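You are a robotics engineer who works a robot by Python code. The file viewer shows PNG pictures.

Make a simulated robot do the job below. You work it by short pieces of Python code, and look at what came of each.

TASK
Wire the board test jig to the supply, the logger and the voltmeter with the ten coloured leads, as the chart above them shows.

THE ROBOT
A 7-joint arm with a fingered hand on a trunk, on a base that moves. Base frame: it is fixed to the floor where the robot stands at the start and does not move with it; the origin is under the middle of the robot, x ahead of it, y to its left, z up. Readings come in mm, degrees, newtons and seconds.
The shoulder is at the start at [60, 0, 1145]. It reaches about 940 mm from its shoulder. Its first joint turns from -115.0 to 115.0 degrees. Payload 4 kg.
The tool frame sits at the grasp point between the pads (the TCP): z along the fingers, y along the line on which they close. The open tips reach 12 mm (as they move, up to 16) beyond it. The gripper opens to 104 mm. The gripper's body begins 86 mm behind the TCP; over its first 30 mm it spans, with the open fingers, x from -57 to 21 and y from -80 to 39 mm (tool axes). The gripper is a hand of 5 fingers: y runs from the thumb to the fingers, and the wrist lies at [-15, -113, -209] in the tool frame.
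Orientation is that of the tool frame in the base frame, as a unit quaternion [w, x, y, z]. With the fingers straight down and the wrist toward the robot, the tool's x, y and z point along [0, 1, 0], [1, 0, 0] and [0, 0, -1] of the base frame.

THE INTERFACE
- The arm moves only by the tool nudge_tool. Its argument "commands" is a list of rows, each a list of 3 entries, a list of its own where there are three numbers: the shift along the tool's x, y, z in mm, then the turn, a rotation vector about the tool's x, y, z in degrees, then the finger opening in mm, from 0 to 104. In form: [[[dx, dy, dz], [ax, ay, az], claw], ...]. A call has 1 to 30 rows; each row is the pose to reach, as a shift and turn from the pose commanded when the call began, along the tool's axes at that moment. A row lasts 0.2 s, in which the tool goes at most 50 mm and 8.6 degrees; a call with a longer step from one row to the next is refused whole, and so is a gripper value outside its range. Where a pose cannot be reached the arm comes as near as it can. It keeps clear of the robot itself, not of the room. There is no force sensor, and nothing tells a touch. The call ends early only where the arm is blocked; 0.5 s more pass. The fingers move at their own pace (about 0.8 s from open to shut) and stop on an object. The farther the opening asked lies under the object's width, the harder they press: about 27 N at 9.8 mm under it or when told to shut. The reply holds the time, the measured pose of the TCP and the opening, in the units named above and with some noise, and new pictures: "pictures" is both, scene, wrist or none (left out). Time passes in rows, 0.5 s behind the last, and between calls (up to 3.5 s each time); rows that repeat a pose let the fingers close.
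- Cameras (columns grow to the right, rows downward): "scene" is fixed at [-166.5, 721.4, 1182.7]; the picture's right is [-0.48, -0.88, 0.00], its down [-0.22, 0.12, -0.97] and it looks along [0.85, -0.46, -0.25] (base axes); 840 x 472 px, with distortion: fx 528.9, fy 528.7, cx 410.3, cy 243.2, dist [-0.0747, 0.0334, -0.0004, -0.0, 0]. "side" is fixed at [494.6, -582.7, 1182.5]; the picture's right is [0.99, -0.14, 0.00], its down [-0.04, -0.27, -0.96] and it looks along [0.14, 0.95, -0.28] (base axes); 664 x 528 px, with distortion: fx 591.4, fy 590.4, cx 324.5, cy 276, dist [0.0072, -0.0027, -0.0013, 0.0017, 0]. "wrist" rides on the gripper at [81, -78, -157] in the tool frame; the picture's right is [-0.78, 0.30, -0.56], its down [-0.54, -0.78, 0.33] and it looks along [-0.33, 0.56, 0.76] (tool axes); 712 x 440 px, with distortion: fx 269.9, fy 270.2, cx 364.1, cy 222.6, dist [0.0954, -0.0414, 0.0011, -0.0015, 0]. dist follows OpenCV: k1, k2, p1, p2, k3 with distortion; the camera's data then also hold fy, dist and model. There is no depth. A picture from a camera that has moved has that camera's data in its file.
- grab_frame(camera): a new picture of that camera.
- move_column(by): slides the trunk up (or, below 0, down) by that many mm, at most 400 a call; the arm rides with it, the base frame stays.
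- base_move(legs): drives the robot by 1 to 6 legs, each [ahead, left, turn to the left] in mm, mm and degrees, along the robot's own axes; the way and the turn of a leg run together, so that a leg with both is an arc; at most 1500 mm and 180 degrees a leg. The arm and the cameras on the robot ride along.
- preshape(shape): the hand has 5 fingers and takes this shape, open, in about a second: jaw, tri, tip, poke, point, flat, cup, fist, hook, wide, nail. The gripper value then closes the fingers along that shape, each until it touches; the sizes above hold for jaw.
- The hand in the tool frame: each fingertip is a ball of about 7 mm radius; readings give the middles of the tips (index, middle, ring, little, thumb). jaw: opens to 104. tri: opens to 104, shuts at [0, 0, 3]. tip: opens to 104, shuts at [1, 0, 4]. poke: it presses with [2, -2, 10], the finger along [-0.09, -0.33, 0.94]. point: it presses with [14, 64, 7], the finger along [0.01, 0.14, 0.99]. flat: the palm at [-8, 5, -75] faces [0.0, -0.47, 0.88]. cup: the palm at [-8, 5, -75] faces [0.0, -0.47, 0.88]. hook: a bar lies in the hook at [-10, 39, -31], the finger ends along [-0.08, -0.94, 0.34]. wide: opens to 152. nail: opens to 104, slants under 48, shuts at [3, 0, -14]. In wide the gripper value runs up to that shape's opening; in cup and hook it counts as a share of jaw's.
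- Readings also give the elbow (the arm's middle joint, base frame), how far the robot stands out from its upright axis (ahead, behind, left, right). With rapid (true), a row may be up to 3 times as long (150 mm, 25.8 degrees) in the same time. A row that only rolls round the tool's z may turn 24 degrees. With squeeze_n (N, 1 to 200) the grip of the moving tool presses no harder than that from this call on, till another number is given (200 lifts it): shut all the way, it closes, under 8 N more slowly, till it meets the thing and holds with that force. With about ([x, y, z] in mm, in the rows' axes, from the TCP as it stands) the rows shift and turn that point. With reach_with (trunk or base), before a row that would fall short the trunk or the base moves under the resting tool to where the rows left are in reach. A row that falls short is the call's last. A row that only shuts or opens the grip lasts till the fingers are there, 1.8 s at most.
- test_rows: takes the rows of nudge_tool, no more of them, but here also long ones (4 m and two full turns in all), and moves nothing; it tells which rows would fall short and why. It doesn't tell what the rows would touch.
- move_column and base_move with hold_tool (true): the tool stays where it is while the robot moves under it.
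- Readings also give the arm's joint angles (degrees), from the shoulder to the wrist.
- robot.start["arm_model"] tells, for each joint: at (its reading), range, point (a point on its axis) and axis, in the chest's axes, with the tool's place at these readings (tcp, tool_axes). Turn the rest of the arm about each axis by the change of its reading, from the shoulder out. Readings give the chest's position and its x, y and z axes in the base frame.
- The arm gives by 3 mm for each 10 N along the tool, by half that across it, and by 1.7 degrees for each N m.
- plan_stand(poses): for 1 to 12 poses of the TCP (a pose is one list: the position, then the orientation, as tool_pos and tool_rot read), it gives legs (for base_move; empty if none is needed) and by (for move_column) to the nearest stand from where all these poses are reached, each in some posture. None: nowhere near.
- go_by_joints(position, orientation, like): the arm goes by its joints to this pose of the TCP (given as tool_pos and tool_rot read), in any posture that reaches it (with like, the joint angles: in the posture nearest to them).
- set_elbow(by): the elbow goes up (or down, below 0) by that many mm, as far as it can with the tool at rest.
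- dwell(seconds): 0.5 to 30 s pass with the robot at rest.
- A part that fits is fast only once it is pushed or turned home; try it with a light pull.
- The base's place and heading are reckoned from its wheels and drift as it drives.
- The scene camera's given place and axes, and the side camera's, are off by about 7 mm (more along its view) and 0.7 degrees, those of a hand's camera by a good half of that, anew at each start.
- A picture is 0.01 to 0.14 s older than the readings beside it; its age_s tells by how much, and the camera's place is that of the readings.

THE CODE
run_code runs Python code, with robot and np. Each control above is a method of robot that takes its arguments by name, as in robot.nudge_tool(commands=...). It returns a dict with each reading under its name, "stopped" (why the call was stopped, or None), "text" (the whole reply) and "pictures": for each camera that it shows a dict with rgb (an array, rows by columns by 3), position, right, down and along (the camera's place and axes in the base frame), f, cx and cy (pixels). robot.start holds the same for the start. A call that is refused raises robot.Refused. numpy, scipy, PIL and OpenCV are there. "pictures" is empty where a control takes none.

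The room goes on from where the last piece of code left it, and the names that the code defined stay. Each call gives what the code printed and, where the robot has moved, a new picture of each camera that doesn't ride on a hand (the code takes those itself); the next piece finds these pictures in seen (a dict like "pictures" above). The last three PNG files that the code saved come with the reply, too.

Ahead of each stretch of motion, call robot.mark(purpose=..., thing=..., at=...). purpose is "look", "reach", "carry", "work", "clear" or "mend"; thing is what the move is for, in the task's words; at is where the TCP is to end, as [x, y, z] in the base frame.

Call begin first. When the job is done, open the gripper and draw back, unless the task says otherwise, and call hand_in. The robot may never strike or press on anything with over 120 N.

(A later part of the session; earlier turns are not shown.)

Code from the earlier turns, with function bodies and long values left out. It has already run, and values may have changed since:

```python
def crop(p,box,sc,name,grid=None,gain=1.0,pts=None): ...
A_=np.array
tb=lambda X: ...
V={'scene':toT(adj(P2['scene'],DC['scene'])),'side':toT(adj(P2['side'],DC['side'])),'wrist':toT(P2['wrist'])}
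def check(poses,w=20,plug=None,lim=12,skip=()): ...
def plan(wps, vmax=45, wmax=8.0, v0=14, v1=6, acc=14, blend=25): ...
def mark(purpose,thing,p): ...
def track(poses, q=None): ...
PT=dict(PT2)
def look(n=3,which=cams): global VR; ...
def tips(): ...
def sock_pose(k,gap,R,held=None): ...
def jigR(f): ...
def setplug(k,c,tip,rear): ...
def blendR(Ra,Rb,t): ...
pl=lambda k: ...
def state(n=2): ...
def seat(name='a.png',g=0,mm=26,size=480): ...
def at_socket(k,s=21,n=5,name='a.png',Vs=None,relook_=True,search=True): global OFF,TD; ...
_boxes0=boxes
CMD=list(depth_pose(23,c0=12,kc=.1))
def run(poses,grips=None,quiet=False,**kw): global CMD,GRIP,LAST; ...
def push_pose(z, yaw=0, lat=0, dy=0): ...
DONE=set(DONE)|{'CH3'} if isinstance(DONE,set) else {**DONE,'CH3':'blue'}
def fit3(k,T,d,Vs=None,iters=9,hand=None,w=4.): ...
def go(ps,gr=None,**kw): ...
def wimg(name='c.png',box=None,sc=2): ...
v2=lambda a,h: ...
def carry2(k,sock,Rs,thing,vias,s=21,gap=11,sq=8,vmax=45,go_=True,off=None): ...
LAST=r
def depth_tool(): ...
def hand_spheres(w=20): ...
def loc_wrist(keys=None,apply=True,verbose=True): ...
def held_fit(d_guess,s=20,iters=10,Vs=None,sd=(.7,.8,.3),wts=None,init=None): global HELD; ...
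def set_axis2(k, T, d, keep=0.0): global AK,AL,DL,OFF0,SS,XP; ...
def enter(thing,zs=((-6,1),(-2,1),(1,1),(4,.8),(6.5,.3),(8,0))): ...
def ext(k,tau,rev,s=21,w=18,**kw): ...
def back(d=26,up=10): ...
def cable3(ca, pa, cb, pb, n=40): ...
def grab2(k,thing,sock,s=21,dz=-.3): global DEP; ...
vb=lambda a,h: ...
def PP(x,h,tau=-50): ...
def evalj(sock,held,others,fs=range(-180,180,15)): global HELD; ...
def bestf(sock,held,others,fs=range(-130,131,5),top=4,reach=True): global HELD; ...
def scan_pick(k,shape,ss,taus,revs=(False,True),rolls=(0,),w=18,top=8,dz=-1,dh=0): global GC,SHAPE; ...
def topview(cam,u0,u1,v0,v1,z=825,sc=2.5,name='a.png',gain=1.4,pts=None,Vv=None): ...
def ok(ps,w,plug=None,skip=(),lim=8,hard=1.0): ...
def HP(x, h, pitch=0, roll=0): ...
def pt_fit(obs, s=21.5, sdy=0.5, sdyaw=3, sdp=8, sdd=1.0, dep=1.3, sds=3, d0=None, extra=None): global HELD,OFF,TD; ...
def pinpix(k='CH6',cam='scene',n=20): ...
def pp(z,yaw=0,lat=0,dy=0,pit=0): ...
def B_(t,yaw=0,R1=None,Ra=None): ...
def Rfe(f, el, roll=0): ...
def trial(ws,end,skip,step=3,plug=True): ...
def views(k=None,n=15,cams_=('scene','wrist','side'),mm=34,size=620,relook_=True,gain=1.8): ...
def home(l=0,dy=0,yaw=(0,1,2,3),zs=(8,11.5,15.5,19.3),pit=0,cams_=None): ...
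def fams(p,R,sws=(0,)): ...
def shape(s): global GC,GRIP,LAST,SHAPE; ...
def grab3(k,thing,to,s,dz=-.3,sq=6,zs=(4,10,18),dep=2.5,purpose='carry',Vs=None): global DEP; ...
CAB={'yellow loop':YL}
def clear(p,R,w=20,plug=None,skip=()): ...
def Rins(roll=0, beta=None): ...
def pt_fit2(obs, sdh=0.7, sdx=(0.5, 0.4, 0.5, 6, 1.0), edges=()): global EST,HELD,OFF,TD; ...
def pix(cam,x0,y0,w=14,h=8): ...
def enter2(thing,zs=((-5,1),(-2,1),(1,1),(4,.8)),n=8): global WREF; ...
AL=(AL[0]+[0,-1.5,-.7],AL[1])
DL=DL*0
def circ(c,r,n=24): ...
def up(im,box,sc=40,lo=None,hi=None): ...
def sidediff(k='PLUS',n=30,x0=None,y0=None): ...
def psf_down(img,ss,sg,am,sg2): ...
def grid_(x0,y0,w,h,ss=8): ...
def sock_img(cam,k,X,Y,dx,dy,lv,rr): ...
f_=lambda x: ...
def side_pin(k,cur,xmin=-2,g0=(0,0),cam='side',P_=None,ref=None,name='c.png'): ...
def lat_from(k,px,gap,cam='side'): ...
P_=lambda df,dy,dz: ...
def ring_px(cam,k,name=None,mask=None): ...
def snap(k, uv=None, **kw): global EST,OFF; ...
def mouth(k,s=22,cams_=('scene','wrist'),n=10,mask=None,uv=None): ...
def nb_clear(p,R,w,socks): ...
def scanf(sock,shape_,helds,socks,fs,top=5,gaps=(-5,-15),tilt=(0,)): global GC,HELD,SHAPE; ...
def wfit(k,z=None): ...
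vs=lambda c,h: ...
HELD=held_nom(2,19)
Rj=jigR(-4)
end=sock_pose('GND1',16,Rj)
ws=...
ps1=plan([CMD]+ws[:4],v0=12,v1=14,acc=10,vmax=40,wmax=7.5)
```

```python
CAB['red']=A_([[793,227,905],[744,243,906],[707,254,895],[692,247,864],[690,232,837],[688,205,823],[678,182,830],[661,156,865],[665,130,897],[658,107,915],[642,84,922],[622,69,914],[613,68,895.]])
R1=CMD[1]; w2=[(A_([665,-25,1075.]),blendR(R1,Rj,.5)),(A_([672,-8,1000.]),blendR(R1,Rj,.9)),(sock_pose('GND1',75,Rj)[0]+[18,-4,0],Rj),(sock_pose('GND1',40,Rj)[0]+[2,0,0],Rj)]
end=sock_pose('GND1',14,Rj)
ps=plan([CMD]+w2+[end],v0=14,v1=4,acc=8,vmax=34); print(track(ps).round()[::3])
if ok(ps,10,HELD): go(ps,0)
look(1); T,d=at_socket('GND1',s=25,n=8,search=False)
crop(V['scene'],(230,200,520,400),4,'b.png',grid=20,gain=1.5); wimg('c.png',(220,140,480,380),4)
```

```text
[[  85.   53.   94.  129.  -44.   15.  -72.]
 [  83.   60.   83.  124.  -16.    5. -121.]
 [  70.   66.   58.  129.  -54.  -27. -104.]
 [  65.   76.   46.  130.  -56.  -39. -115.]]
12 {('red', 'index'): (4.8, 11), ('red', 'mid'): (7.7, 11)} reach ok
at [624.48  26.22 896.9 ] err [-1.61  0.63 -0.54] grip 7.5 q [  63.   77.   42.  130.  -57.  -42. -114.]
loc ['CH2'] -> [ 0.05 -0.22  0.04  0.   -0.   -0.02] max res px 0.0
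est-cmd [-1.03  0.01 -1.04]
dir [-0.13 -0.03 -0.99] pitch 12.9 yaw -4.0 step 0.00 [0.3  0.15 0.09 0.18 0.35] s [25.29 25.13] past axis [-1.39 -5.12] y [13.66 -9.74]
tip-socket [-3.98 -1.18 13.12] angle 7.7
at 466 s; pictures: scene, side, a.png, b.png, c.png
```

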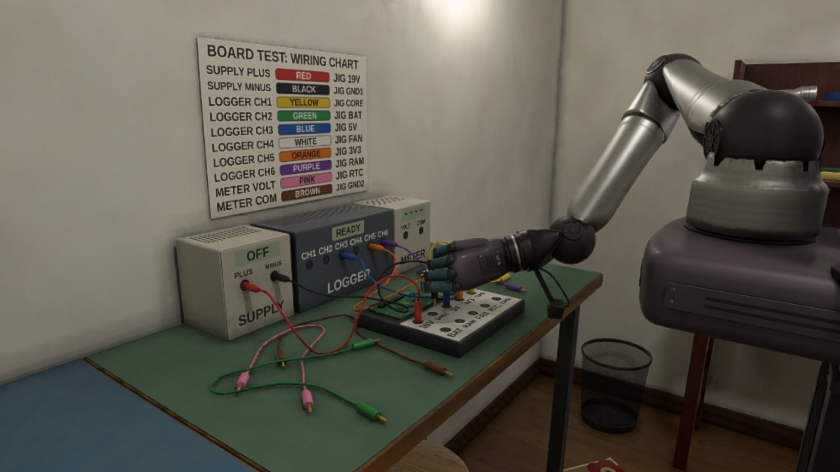

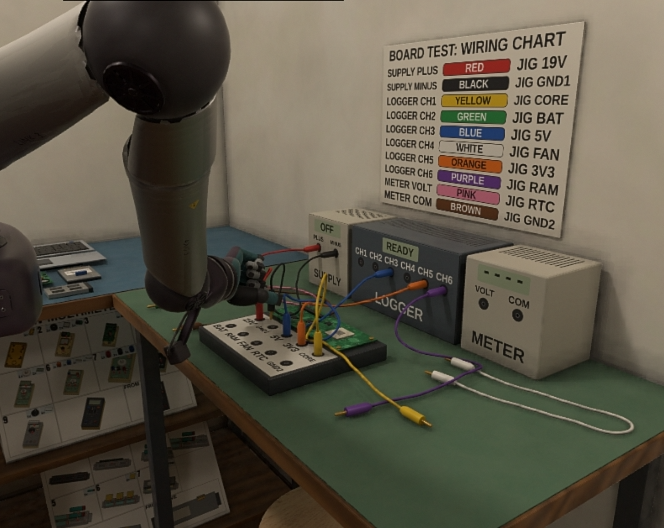

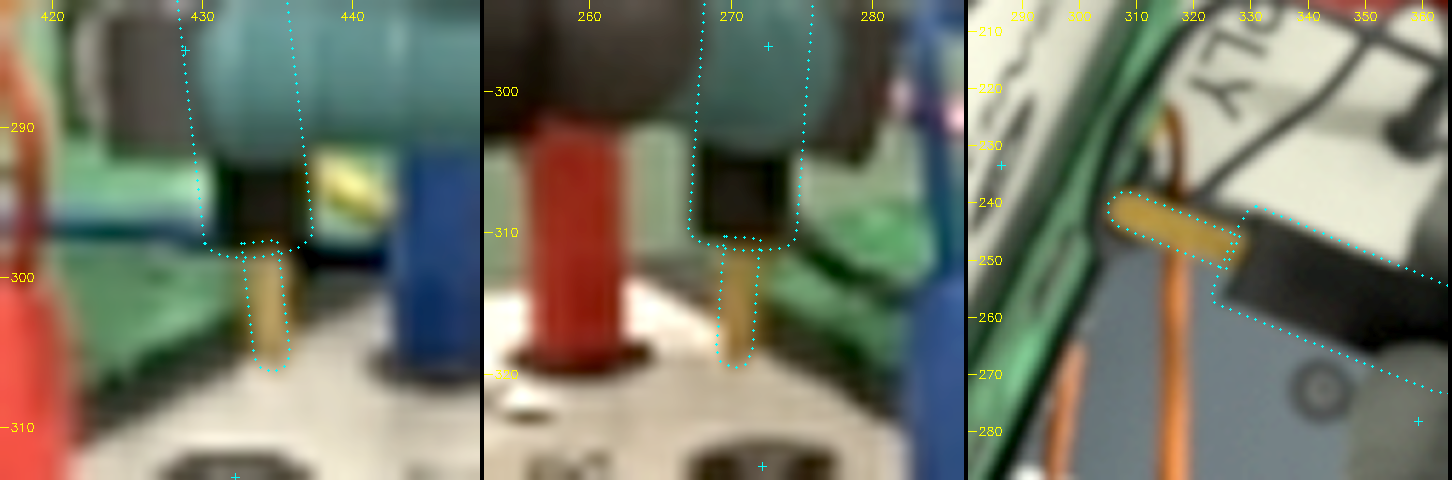

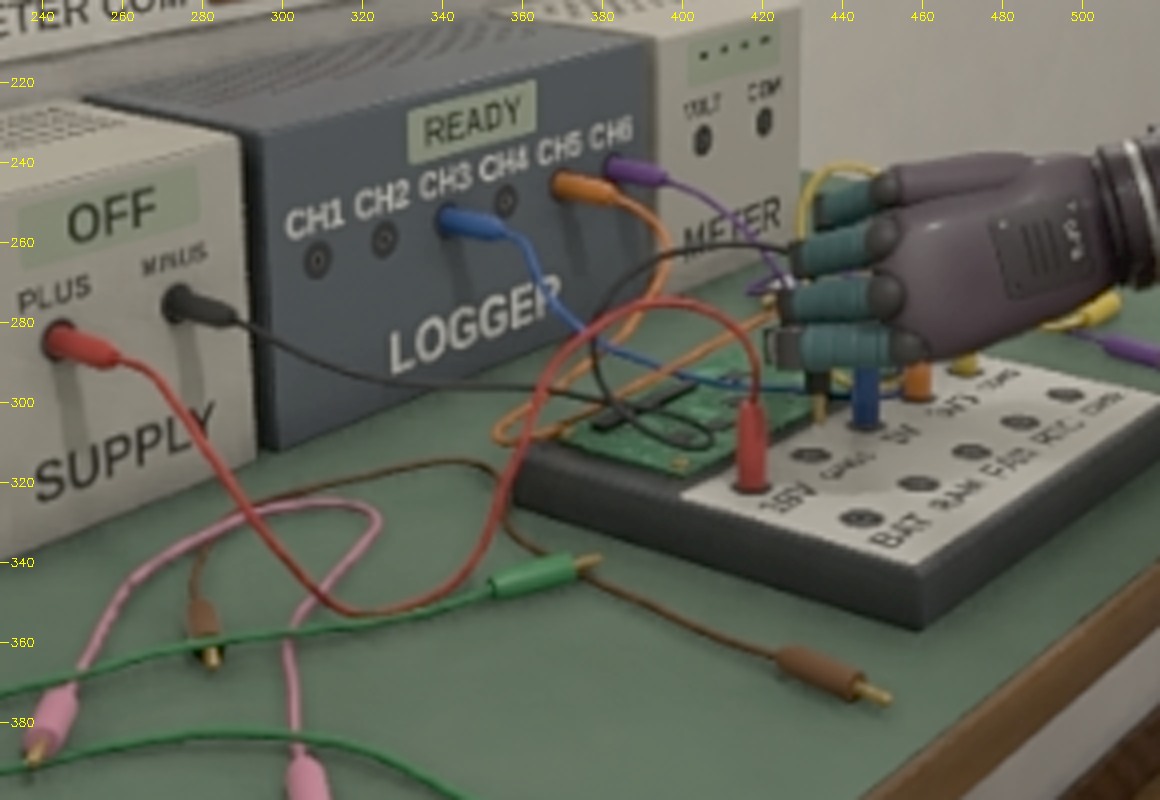

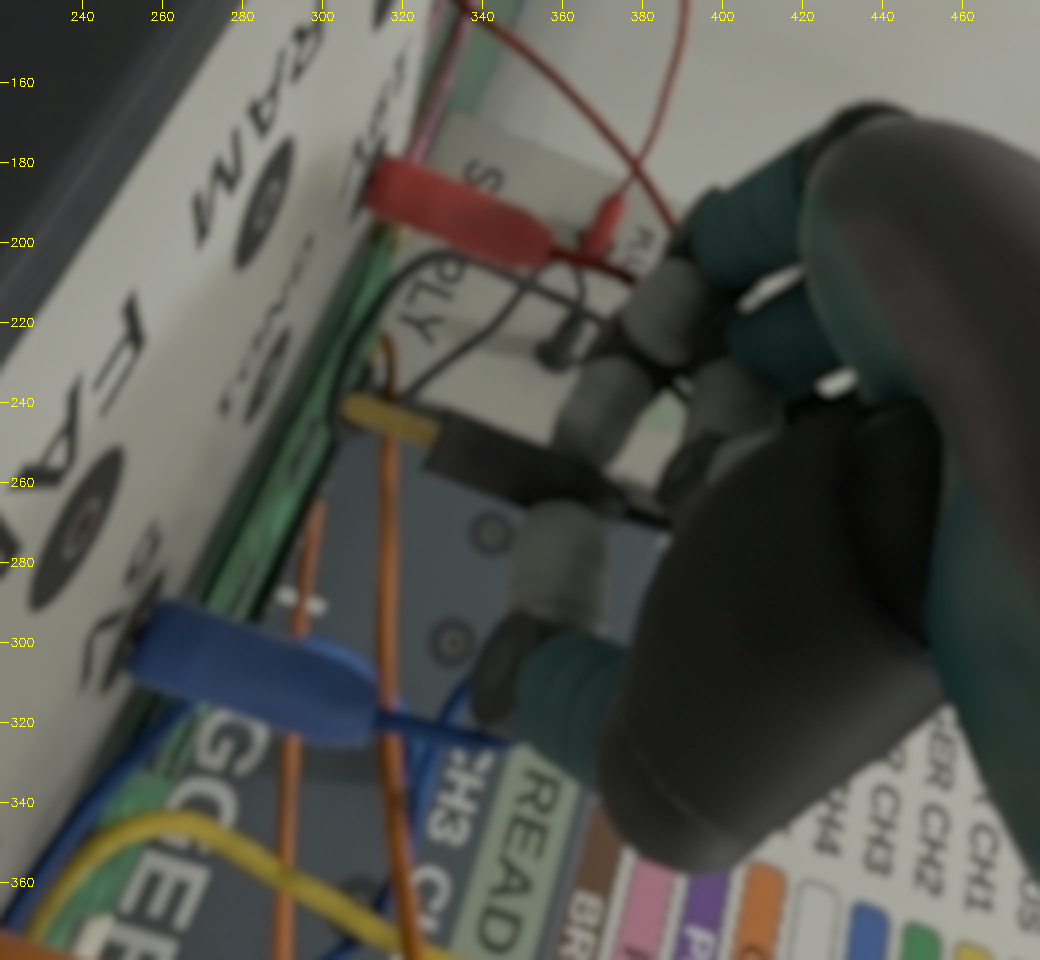

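```python
set_axis2('GND1',T,d,keep=7.6); print(nb_clear(*push_pose(15),9,['19V','5V']))
mark('work','black lead plug into GND1',push_pose(15)[0])
PD=lambda z,f,lat=0,dy=0:(pp(z,0,lat,dy)[0]+DL*f,AL[1])
run([PD(-8,.8),PD(-4.5,1),PD(-2.3,1)],0)
look(10); loc_wrist(); T,d=at_socket('GND1',s=25,relook_=False,search=False); wimg('c.png',(270,190,390,310),8)
```

```text
s 24.5 turn [ 2.27 -0.17  0.23] DL [ 5.04 -0.34 -0.  ] {('5V', 'thumb'): (-1.2, 0), ('19V', 'index'): (-0.6, 0), ('19V', 'mid'): (0.2, 0), ('red', 'mid'): (2.5, 0), ('red', 'index'): (10.6, 0), ('red', 'ring'): (11.4, 0)}
{'19V': (1.4, 'index'), '19Vcord': (2.4, 'mid'), '5V': (0.2, 'thumb'), '5Vcord': (5.0, 'thumb')}
at [629.77  24.98 888.5 ] err [-0.18 -0.34  1.5 ] grip 7.5 q [  64.   80.   42.  127.  -62.  -41. -110.]
loc ['CH4'] -> [ 0.04 -0.08 -0.39  0.01  0.04 -0.01] max res px 0.1
dir [-0.12  0.01 -0.99] pitch 13.5 yaw -3.8 step 0.00 [0.35 0.17 0.11 0.2  0.42] s [24.69 24.65] past axis [-0.68 -4.39] y [13.79 -9.61]
tip-socket [ 0.72 -0.23  3.79] angle 6.7
at 467 s; pictures: scene, side, a.png, c.png
```

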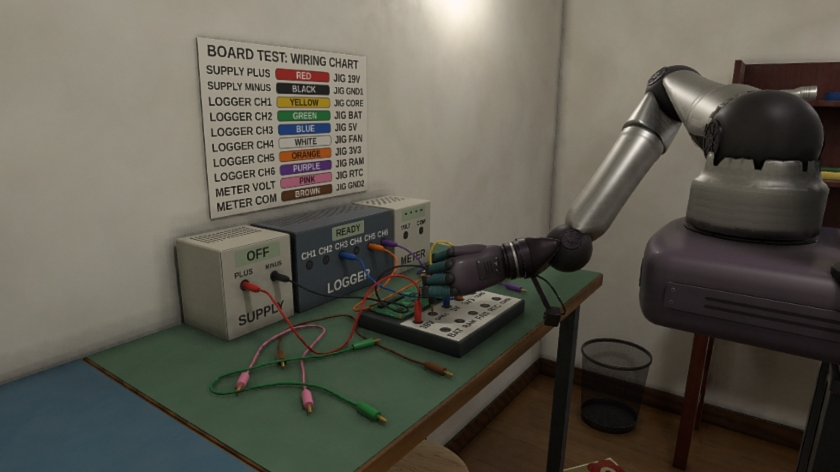

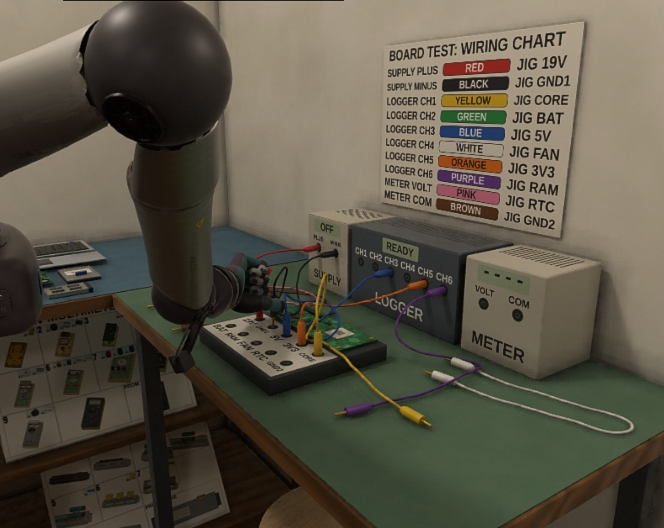

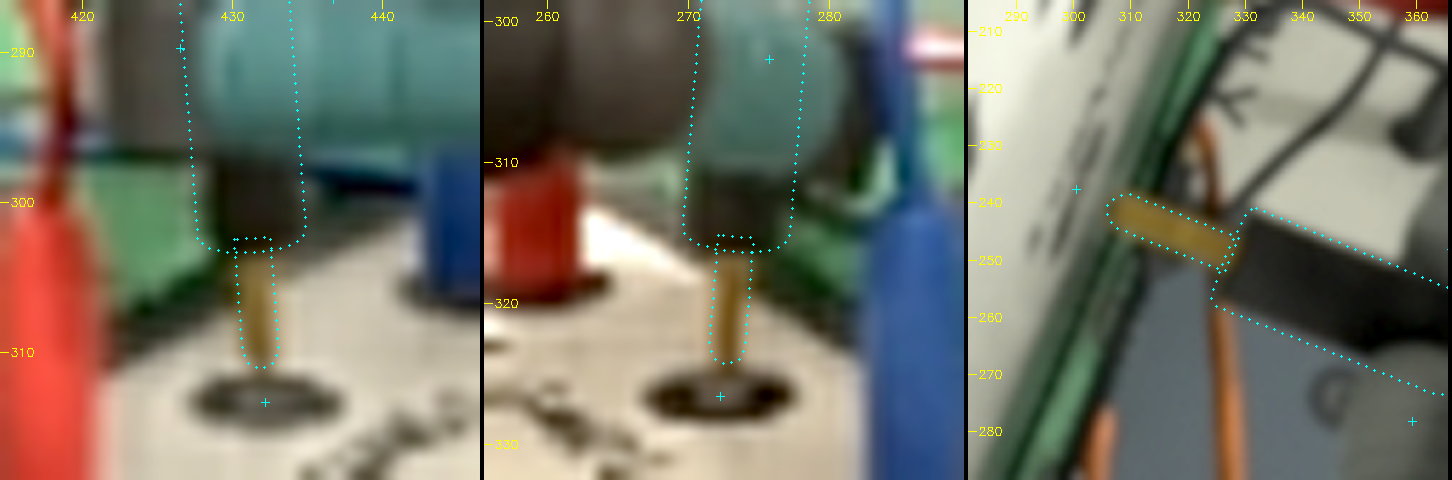

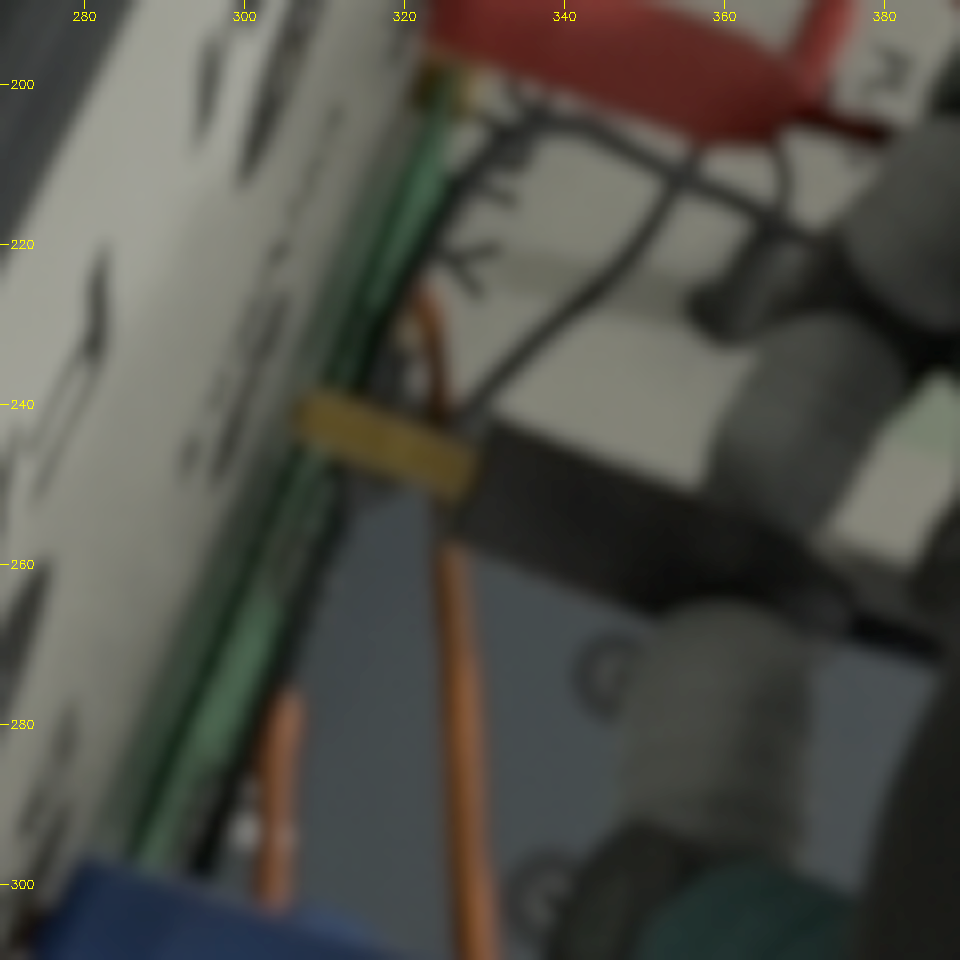

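```python
OFF0=EST[0]-CMD[0]
run([PD(-.5,1,-1.1,.2),PD(2,1,-1.1,.2),PD(4,1,-1.1,.2)],0); state(6); seat(g=12.5)
```

```text
at [629.94  25.11 881.7 ] err [ 1.08 -0.45  1.  ] grip 7.5 q [  64.   81.   41.  126.  -63.  -42. -110.]
  give 0.2 (lat 0.5, y -0.6) tips over panel [37.33 37.5 ] past axis [4.09 0.31] y [ 12.92 -10.48]
at 468 s; pictures: scene, side, a.png
```

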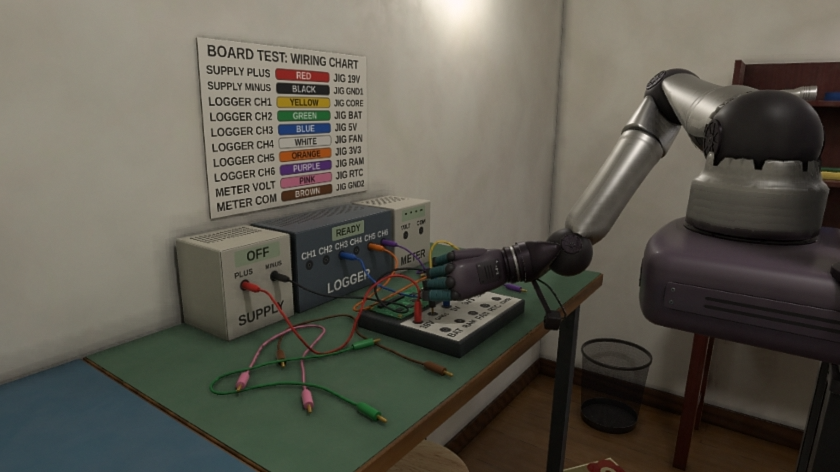

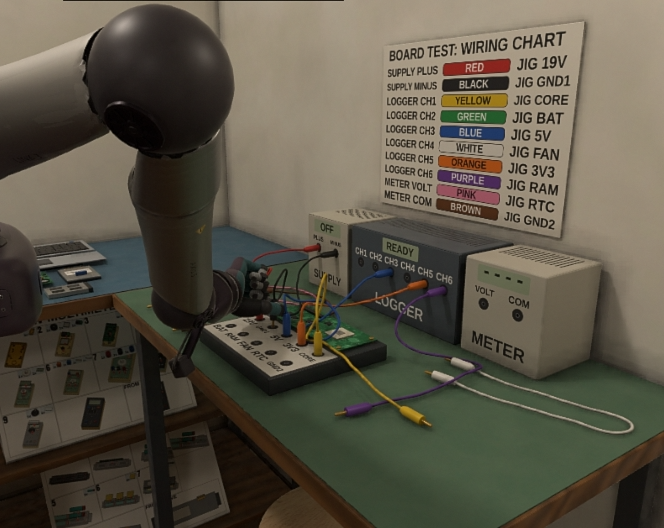

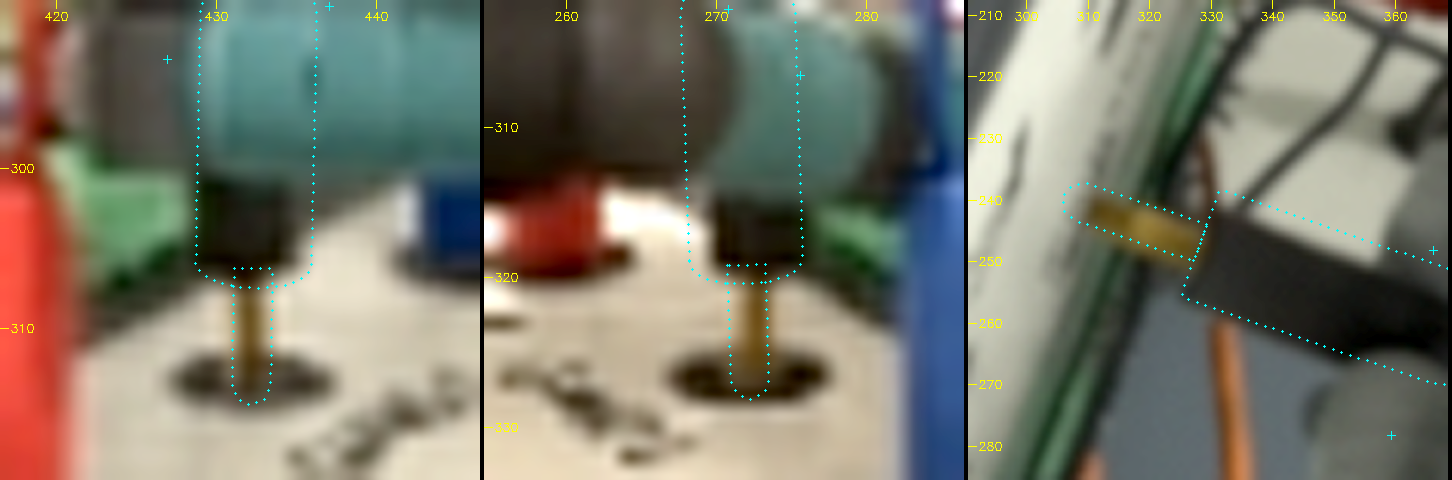

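```python
run([PD(5.2,.65,-1.0,.3),PD(6.4,.3,-.9,.3),PD(7.8,0,-.8,.3),PD(10,0,-.8,.3)],0); state(6); seat(g=6.5,mm=40,size=560)
```

```text
at [623.22  26.61 875.  ] err [-0.9   0.62  0.3 ] grip 6.9 q [  64.   82.   40.  127.  -64.  -42. -111.]
  give 0.3 (lat -0.2, y -0.9) tips over panel [29.61 30.79] past axis [-2.38 -3.44] y [ 11.72 -10.49]
at 469 s; pictures: scene, side, a.png
```

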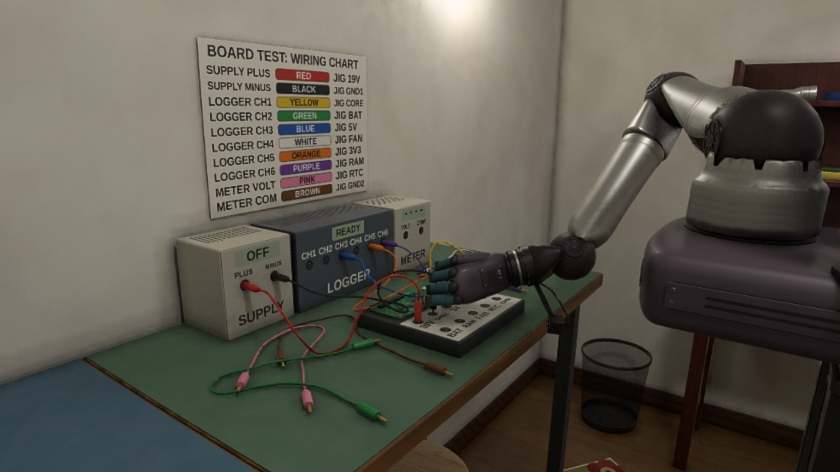

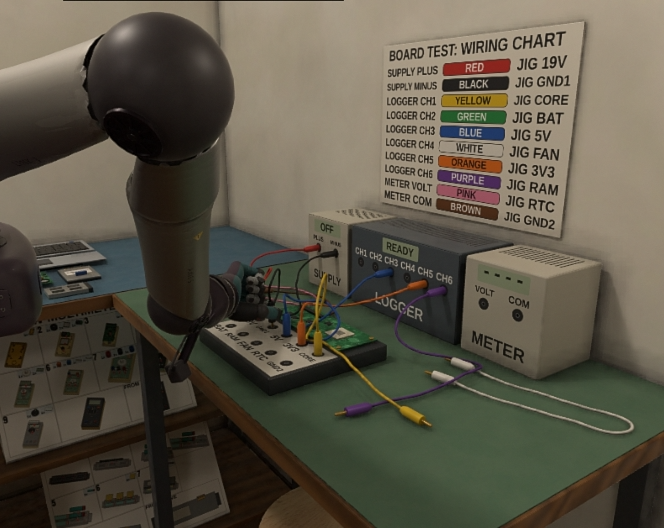

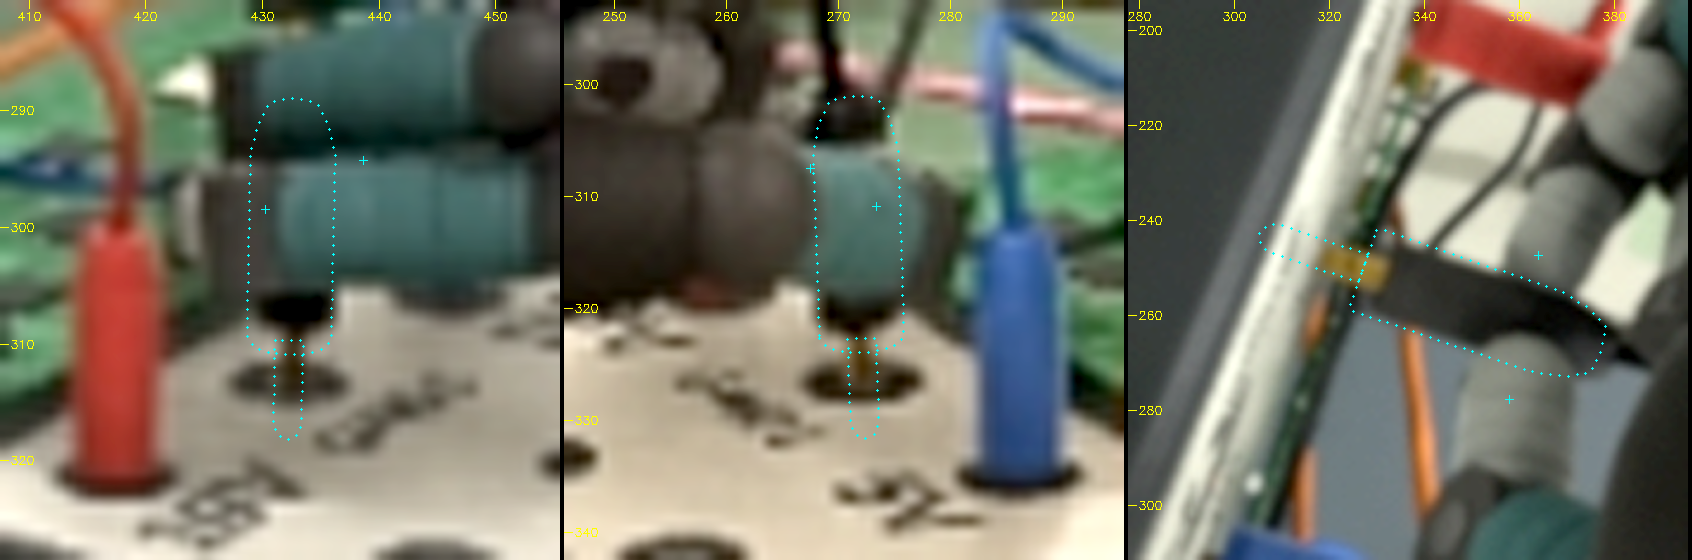

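```python
for pit in (0,3,6):
    P=pp(20,0,.2,.4,pit); print(pit,check([P],9,lim=20),nb_clear(*P,9,['19V','5V']), P[0]+P[1]@[80,-80,-171.])
print(_boxes0())
```

```text
0 {('19V', 'mid'): (-2.4, 0), ('19V', 'index'): (-0.8, 0), ('5V', 'thumb'): (-0.7, 0), ('red', 'mid'): (4.8, 0), ('red', 'ring'): (9.6, 0), ('jig', 'thumb'): (11.8, 0), ('19V', 'ring'): (14.0, 0), ('red', 'index'): (14.3, 0), ('jig', 'index'): (14.7, 0)} {'19V': (-0.2, 'index'), '19Vcord': (2.0, 'mid'), '5V': (-0.4, 'thumb'), '5Vcord': (7.7, 'thumb')} [432.25 -40.09 843.16]
3 {('19V', 'mid'): (-2.8, 0), ('5V', 'thumb'): (-1.1, 0), ('19V', 'index'): (-0.9, 0), ('red', 'mid'): (4.1, 0), ('red', 'ring'): (9.0, 0), ('jig', 'thumb'): (12.2, 0), ('red', 'index'): (13.5, 0), ('19V', 'ring'): (13.9, 0), ('jig', 'index'): (14.6, 0)} {'19V': (-0.2, 'index'), '19Vcord': (1.4, 'mid'), '5V': (-0.7, 'thumb'), '5Vcord': (7.3, 'thumb')} [431.49 -40.68 852.24]
6 {('19V', 'mid'): (-3.1, 0), ('5V', 'thumb'): (-1.4, 0), ('19V', 'index'): (-1.1, 0), ('red', 'mid'): (3.4, 0), ('red', 'ring'): (8.5, 0), ('jig', 'thumb'): (12.6, 0), ('red', 'index'): (12.8, 0), ('19V', 'ring'): (13.9, 0), ('jig', 'index'): (14.6, 0)} {'19V': (-0.2, 'index'), '19Vcord': (0.9, 'mid'), '5V': (-1.0, 'thumb'), '5Vcord': (6.8, 'thumb')} [431.21 -41.31 861.35]
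{'table': ((470, -470, np.float64(790.388643462996)), (967, 1400, np.float64(820.388643462996))), 'jig': ((517, -132, np.float64(820.388643462996)), (716, 97, np.float64(845.9847309751736))), 'pcb': ((640, -122, np.float64(820.388643462996)), (708, 85, np.float64(855.9847309751736))), 'instr': ((np.float64(836.3704473122266), -301, np.float64(820.388643462996)), (967, 264, 969)), 'wall': ((964, -2000, 0), (1100, 2000, 3000)), 'trunk': ((-100, -190, 700), (335, 185, np.float64(1030.2)))}
at 469 s; pictures: none, as the robot has not moved
```

```python
run([pp(10,0,.2,.5)],0,squeeze_n=22,quiet=True)
run([pp(z,y_,.2,.5) for z,y_ in ((13,.5),(16.5,1),(20,1.5),(23,2))],0); state(8); seat(g=0,mm=40,size=560)
```

```text
at [626.05  25.12 864.6 ] err [ 0.91 -1.11  2.9 ] grip 5.2 q [  64.   84.   39.  125.  -67.  -43. -109.]
loc: none
  give 3.3 (lat 1.0, y 0.5) tips over panel [20.6  21.32] past axis [ 1.   -2.31] y [11.59 -8.4 ]
at 471 s; pictures: scene, side, a.png
```

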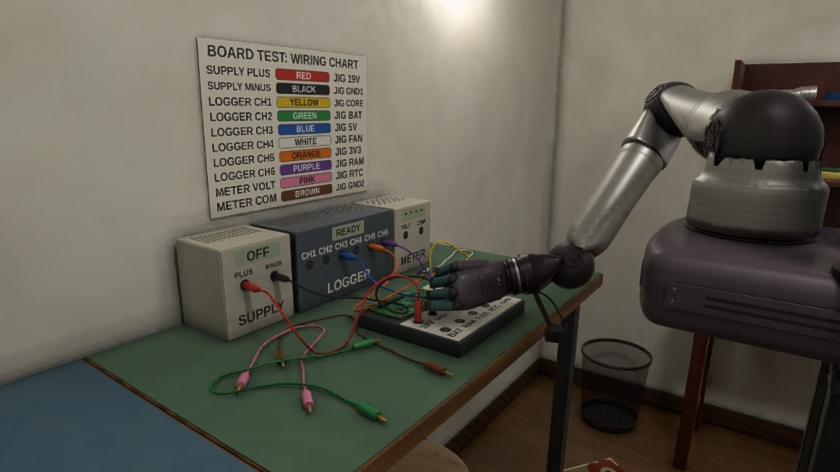

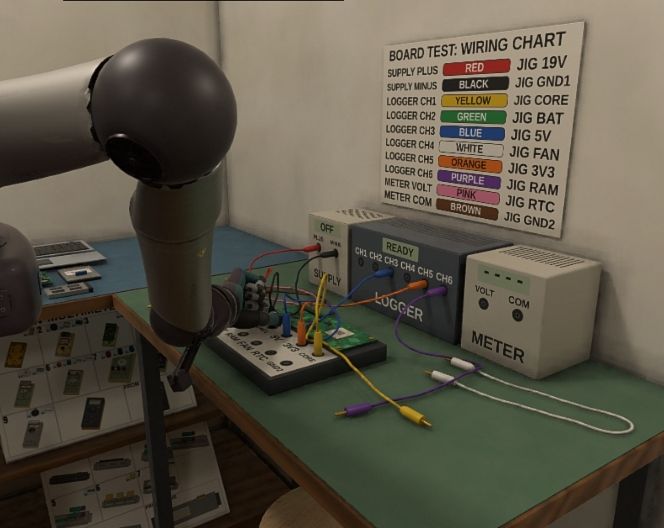

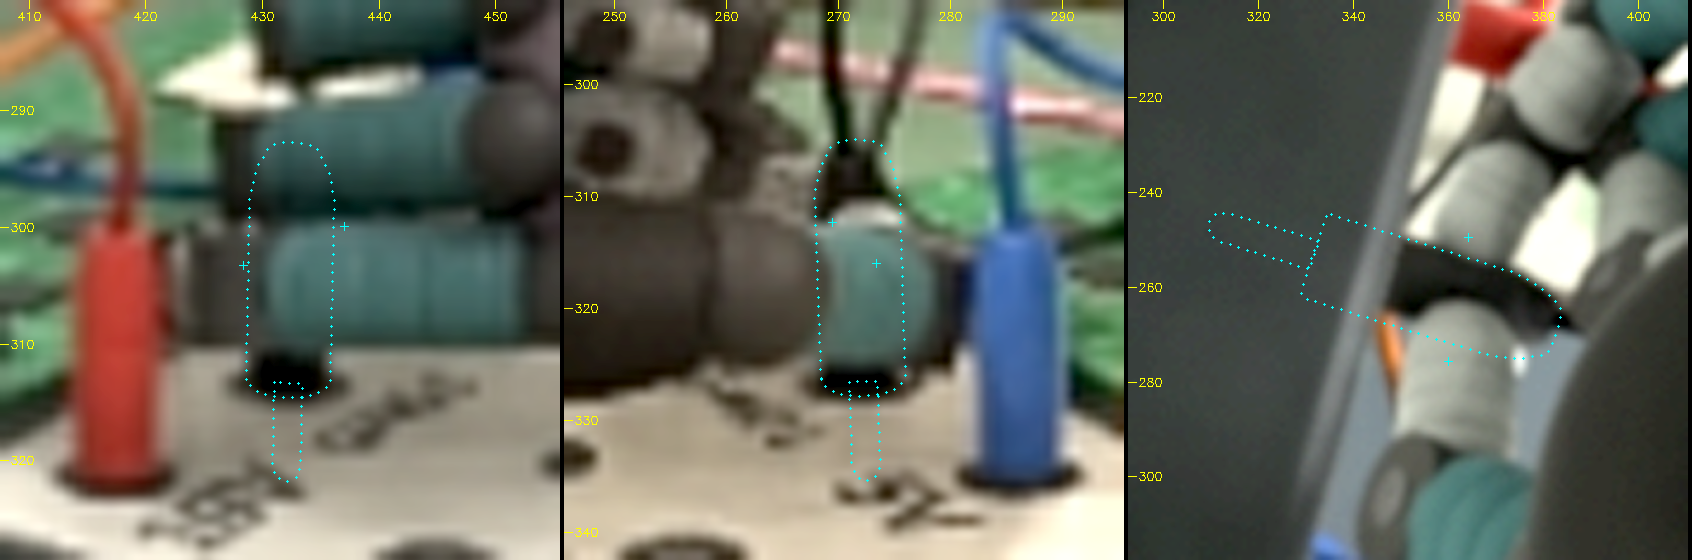

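```python
run([pp(19.3,1,.2,.5),pp(17,.7,.2,.5)],0); state(10); seat(g=0,mm=30,size=460)
topview('scene',470,840,60,440,z=824,sc=2.6,name='b.png'); crop(V['scene'],(200,300,470,430),6,'c.png',grid=10,gain=1.5)
```

```text
at [625.64  25.87 865.8 ] err [ 0.5 -0.3 -1.9] grip 5.2 q [  63.   83.   39.  125.  -65.  -43. -110.]
loc: none
  give -1.6 (lat 0.5, y 0.0) tips over panel [22.59 22.15] past axis [ 0.32 -4.12] y [10.96 -8.45]
at 472 s; pictures: scene, side, a.png, b.png, c.png
```

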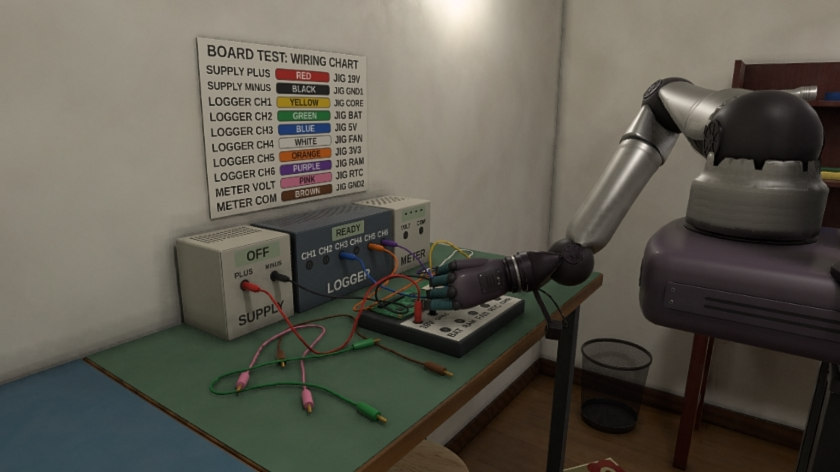

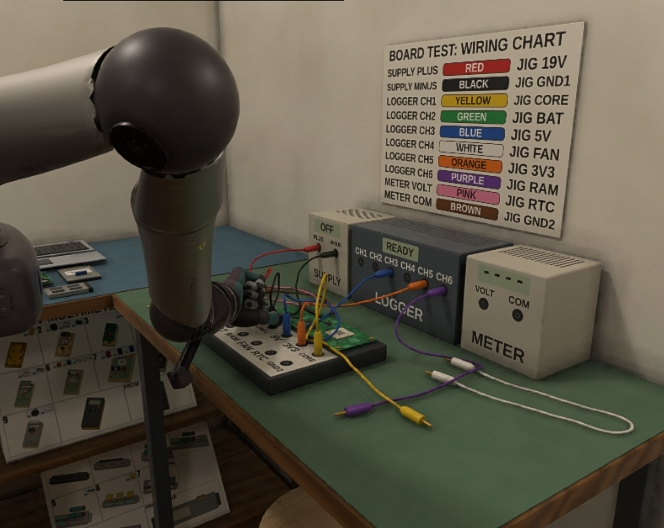

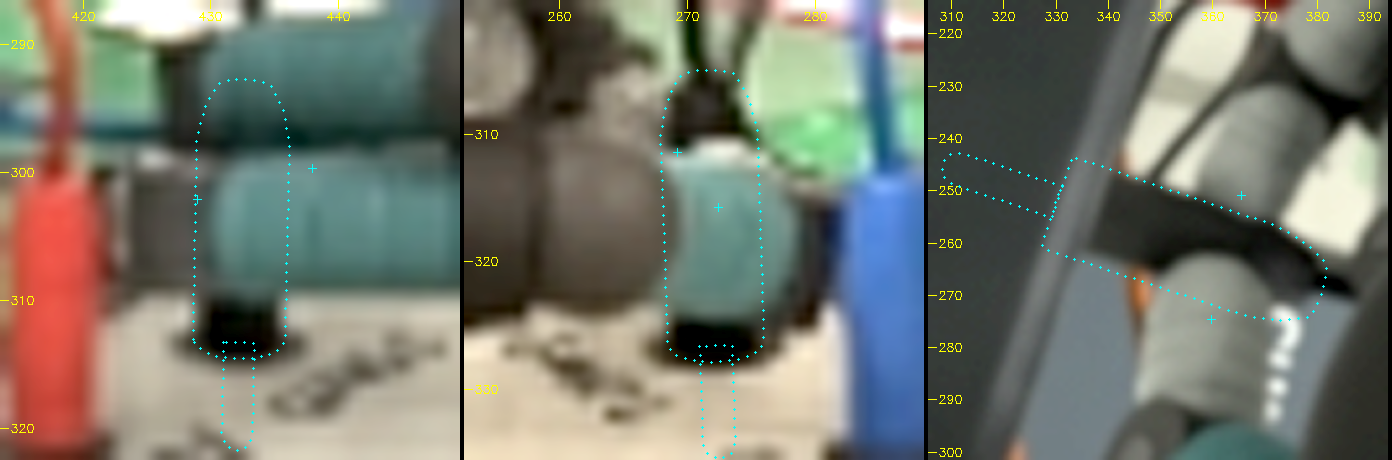

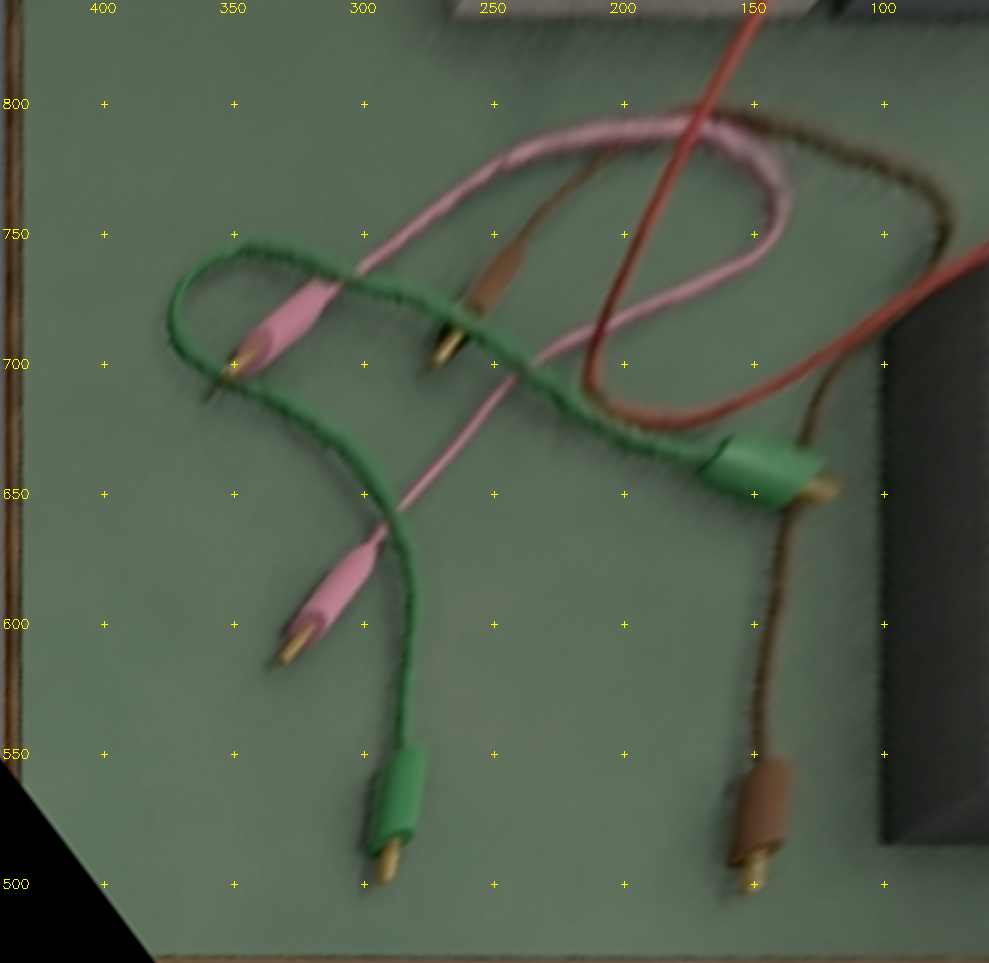

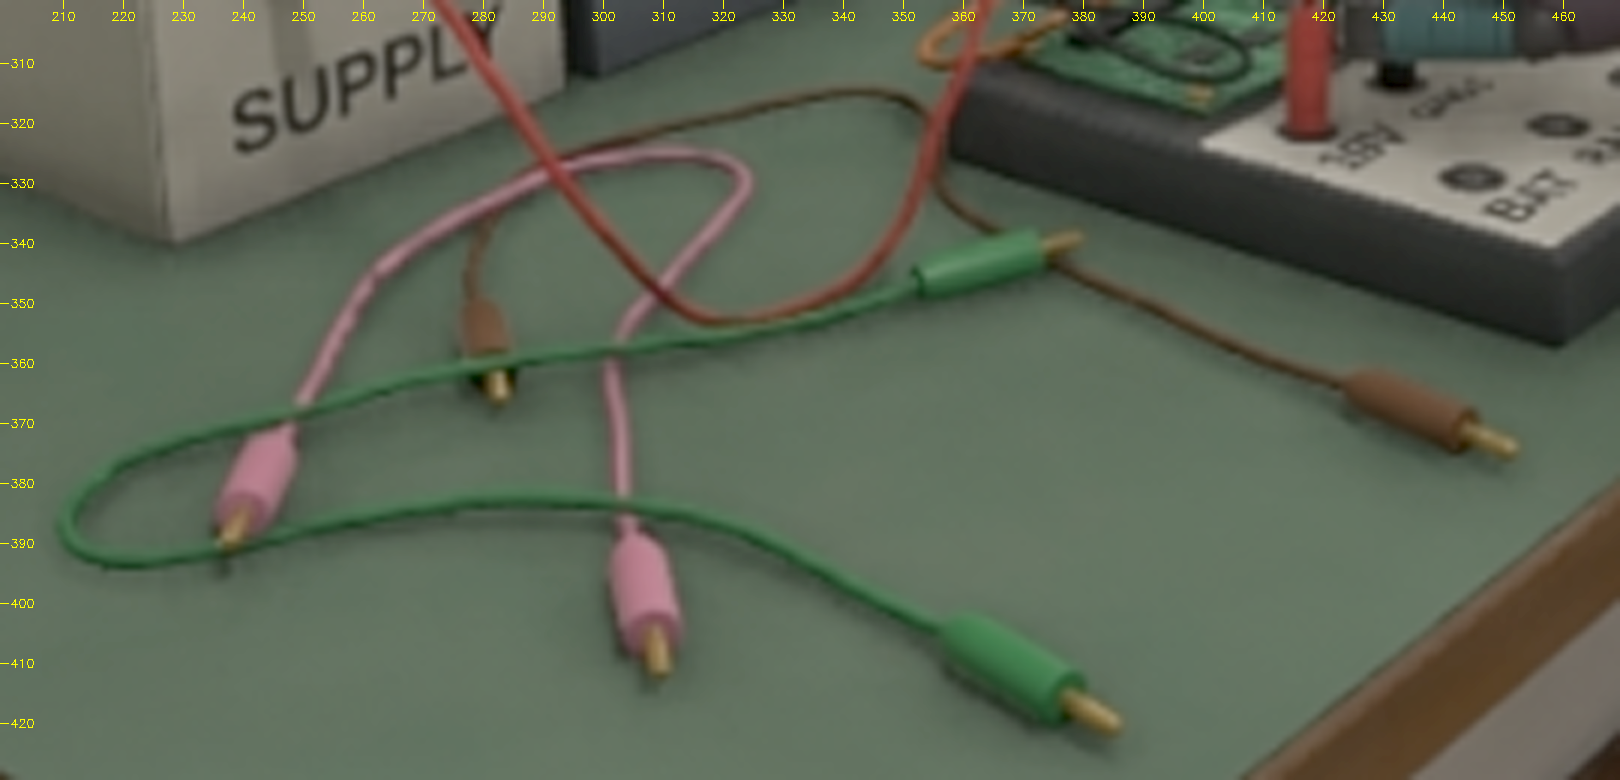

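```python
DONE['GND1']='black'
setplug('green2','scene',(386.5,421),(356.5,405.5)); fit3('green2',*pl('green2'),Vs={'scene':V['scene']},w=.8)
setplug('pink2','scene',(309.5,412),(304.5,389)); setplug('pink1','scene',(237,391),(248.5,370.5))
scanf('CH2','nail',[(20,23)],['CH3','MINUS'],range(-45,91,5),top=8)
scanf('CH1','nail',[(20,23),(-45,23,True)],['CH2','MINUS'],range(-60,91,5),top=5)
scanf('BAT','nail',[(20,23),(26,23)],['19V','GND1','5V'],range(-130,131,5),top=5)
```

```text
green2 [497.96 294.65 826.61] len 49.9 head 175.0
green2 [498.05 295.19 827.09] [547.6  288.56 827.68] head 172.4 pitch -0.7 0.0
pink2 [584.98 333.02 826.61] len 55.5 head 142.6
pink1 [692.96 354.98 826.61] len 54.9 head 127.0
nail (20, 23) f 80 score 13.3 margin 40 [11. 64.  0. 73. 60. 51. 55.] [('CH3cord', (10.6, 'mid')), ('CH3', (13.3, 'mid')), ('instr', (15.7, 'index'))]
nail (20, 23) f -30 score 12.7 margin 38 [-29.  75. -10.  59. 119. -76. -31.] [('CH3', (12.7, 'index')), ('instr', (15.7, 'index')), ('CH3cord', (17.0, 'index')), ('MINUScord', (26.7, 'wrist'))]
nail (20, 23) f -25 score 10.4 margin 40 [-28.  72. -10.  61. 121. -72. -31.] [('CH3', (10.4, 'index')), ('CH3cord', (14.8, 'index')), ('instr', (15.7, 'index')), ('MINUScord', (36.1, 'wrist'))]
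nail (20, 23) f 75 score 10.4 margin 40 [10. 62.  0. 74. 56. 47. 57.] [('CH3cord', (10.0, 'palm')), ('CH3', (10.4, 'index')), ('instr', (15.7, 'index'))]
nail (20, 23) f -20 score 8.2 margin 40 [-22.  69.   0.  63. 115. -72. -29.] [('CH3', (8.2, 'index')), ('CH3cord', (12.6, 'index')), ('instr', (15.7, 'index')), ('MINUScord', (45.5, 'wrist'))]
nail (20, 23) f -35 score 7.9 margin 38 [-34.  79. -20.  56. 125. -76. -34.] [('instr', (7.9, 'cam')), ('CH3', (15.0, 'index')), ('MINUScord', (17.5, 'wrist')), ('CH3cord', (19.4, 'index'))]
nail (20, 23) f 70 score 7.6 margin 40 [ 8. 60. -0. 75. 51. 44. 61.] [('CH3', (7.6, 'index')), ('CH3cord', (9.6, 'palm')), ('instr', (15.7, 'index'))]
nail (20, 23) f 85 score 6.6 margin 40 [12. 66. -0. 72. 64. 55. 52.] [('instr', (6.6, 'cam')), ('CH3cord', (9.1, 'mid')), ('CH3', (12.2, 'mid'))]
nail (20, 23) f 80 score 13.3 margin 40 [ 7. 63. -0. 75. 63. 48. 55.] [('CH2cord', (10.6, 'mid')), ('CH2', (13.3, 'mid')), ('instr', (15.6, 'index')), ('MINUS', (66.4, 'thumb'))]
nail (20, 23) f -30 score 12.6 margin 37 [-47.  86. -48.  52. -19.  70. 133.] [('MINUScord', (12.5, 'thumb')), ('MINUS', (12.6, 'thumb')), ('CH2', (12.7, 'index')), ('instr', (15.6, 'index'))]
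nail (20, 23) f -25 score 10.4 margin 38 [-31.  75. -10.  55. 124. -76. -33.] [('CH2', (10.4, 'index')), ('MINUS', (14.5, 'thumb')), ('MINUScord', (14.7, 'thumb')), ('CH2cord', (14.8, 'index'))]
nail (20, 23) f 75 score 10.4 margin 40 [ 5. 61. -0. 76. 58. 44. 59.] [('CH2cord', (10.0, 'palm')), ('CH2', (10.4, 'index')), ('instr', (15.6, 'index')), ('MINUS', (65.3, 'thumb'))]
nail (20, 23) f -20 score 8.2 margin 39 [-25.  72.   0.  58. 118. -76. -30.] [('CH2', (8.2, 'index')), ('CH2cord', (12.6, 'index')), ('instr', (15.6, 'index')), ('MINUS', (17.4, 'thumb'))]
nail (-45, 23, True) f -55 score 2.4 margin 40 [-17.  56.   0.  82. -58.  19. -55.] [('instr', (2.4, 'lit')), ('MINUScord', (4.4, 'mid')), ('MINUS', (5.2, 'ring')), ('CH2', (23.4, 'thumb'))]
nail (-45, 23, True) f -50 score 2.4 margin 40 [-15.  55.   0.  83. -51.  14. -61.] [('instr', (2.4, 'lit')), ('MINUScord', (6.7, 'mid')), ('MINUS', (9.2, 'ring')), ('CH2', (21.9, 'thumb'))]
nail (-45, 23, True) f -45 score 2.4 margin 40 [-13.  54.   0.  84. -37.  10. -72.] [('instr', (2.4, 'lit')), ('MINUScord', (10.7, 'mid')), ('MINUS', (14.0, 'ring')), ('CH2', (20.1, 'thumb'))]
nail (-45, 23, True) f -40 score 2.4 margin 40 [ -11.   53.    0.   85.   -8.    7. -100.] [('instr', (2.4, 'lit')), ('MINUScord', (15.6, 'mid')), ('CH2', (17.7, 'thumb')), ('MINUS', (18.7, 'mid'))]
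nail (-45, 23, True) f -35 score 2.4 margin 40 [ -18.   54.  -12.   86. -110.  -12.   11.] [('instr', (2.4, 'lit')), ('CH2', (14.8, 'thumb')), ('CH2cord', (18.9, 'thumb')), ('MINUScord', (19.2, 'mid'))]
nail (20, 23) f -70 score 15.9 margin 32 [ -44.   64.   -0.  120. -106.   75.  106.] [('jig', (15.9, 'index')), ('19V', (17.1, 'index')), ('19Vcord', (20.3, 'mid')), ('red', (20.8, 'mid'))]
nail (20, 23) f -65 score 15.9 margin 29 [ -43.   64.   -0.  123. -112.   77.  109.] [('jig', (15.9, 'index')), ('19V', (19.0, 'index')), ('19Vcord', (23.4, 'index')), ('red', (23.9, 'mid'))]
nail (20, 23) f -60 score 15.9 margin 26 [ -42.   64.    0.  126. -119.   79.  112.] [('jig', (15.9, 'index')), ('19V', (21.1, 'index')), ('19Vcord', (25.5, 'index')), ('GND1', (51.3, 'index'))]
nail (20, 23) f -55 score 15.9 margin 24 [ -40.   65.    0.  128. -126.   82.  114.] [('jig', (15.9, 'index')), ('19V', (23.4, 'index')), ('19Vcord', (27.7, 'index')), ('GND1', (52.3, 'index'))]
nail (20, 23) f -50 score 15.9 margin 22 [ -38.   66.    0.  130. -133.   85.  115.] [('jig', (15.9, 'index')), ('trunk', (20.1, 'wrist')), ('19V', (25.7, 'index')), ('19Vcord', (30.0, 'index'))]
nail (26, 23) f -70 score 15.8 margin 29 [ -42.   60.    0.  123. -109.   70.  109.] [('jig', (15.8, 'index')), ('19V', (16.9, 'index')), ('19Vcord', (18.9, 'mid')), ('red', (19.3, 'mid'))]
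nail (26, 23) f -65 score 15.8 margin 26 [ -41.   60.   -0.  126. -115.   72.  112.] [('jig', (15.8, 'index')), ('19V', (18.8, 'index')), ('19Vcord', (21.9, 'mid')), ('red', (22.3, 'mid'))]
nail (26, 23) f -60 score 15.8 margin 24 [ -40.   61.    0.  128. -122.   74.  114.] [('jig', (15.8, 'index')), ('19V', (20.9, 'index')), ('19Vcord', (24.9, 'mid')), ('GND1', (51.4, 'index'))]
nail (26, 23) f -55 score 15.8 margin 22 [ -38.   61.    0.  130. -130.   77.  116.] [('jig', (15.8, 'index')), ('19V', (23.1, 'index')), ('19Vcord', (27.5, 'index')), ('GND1', (52.4, 'index'))]
nail (26, 23) f -50 score 15.8 margin 20 [ -36.   62.    0.  132. -137.   80.  117.] [('jig', (15.8, 'index')), ('19V', (25.4, 'index')), ('19Vcord', (29.7, 'index')), ('GND1', (53.4, 'index'))]
at 472 s; pictures: none, as the robot has not moved
```

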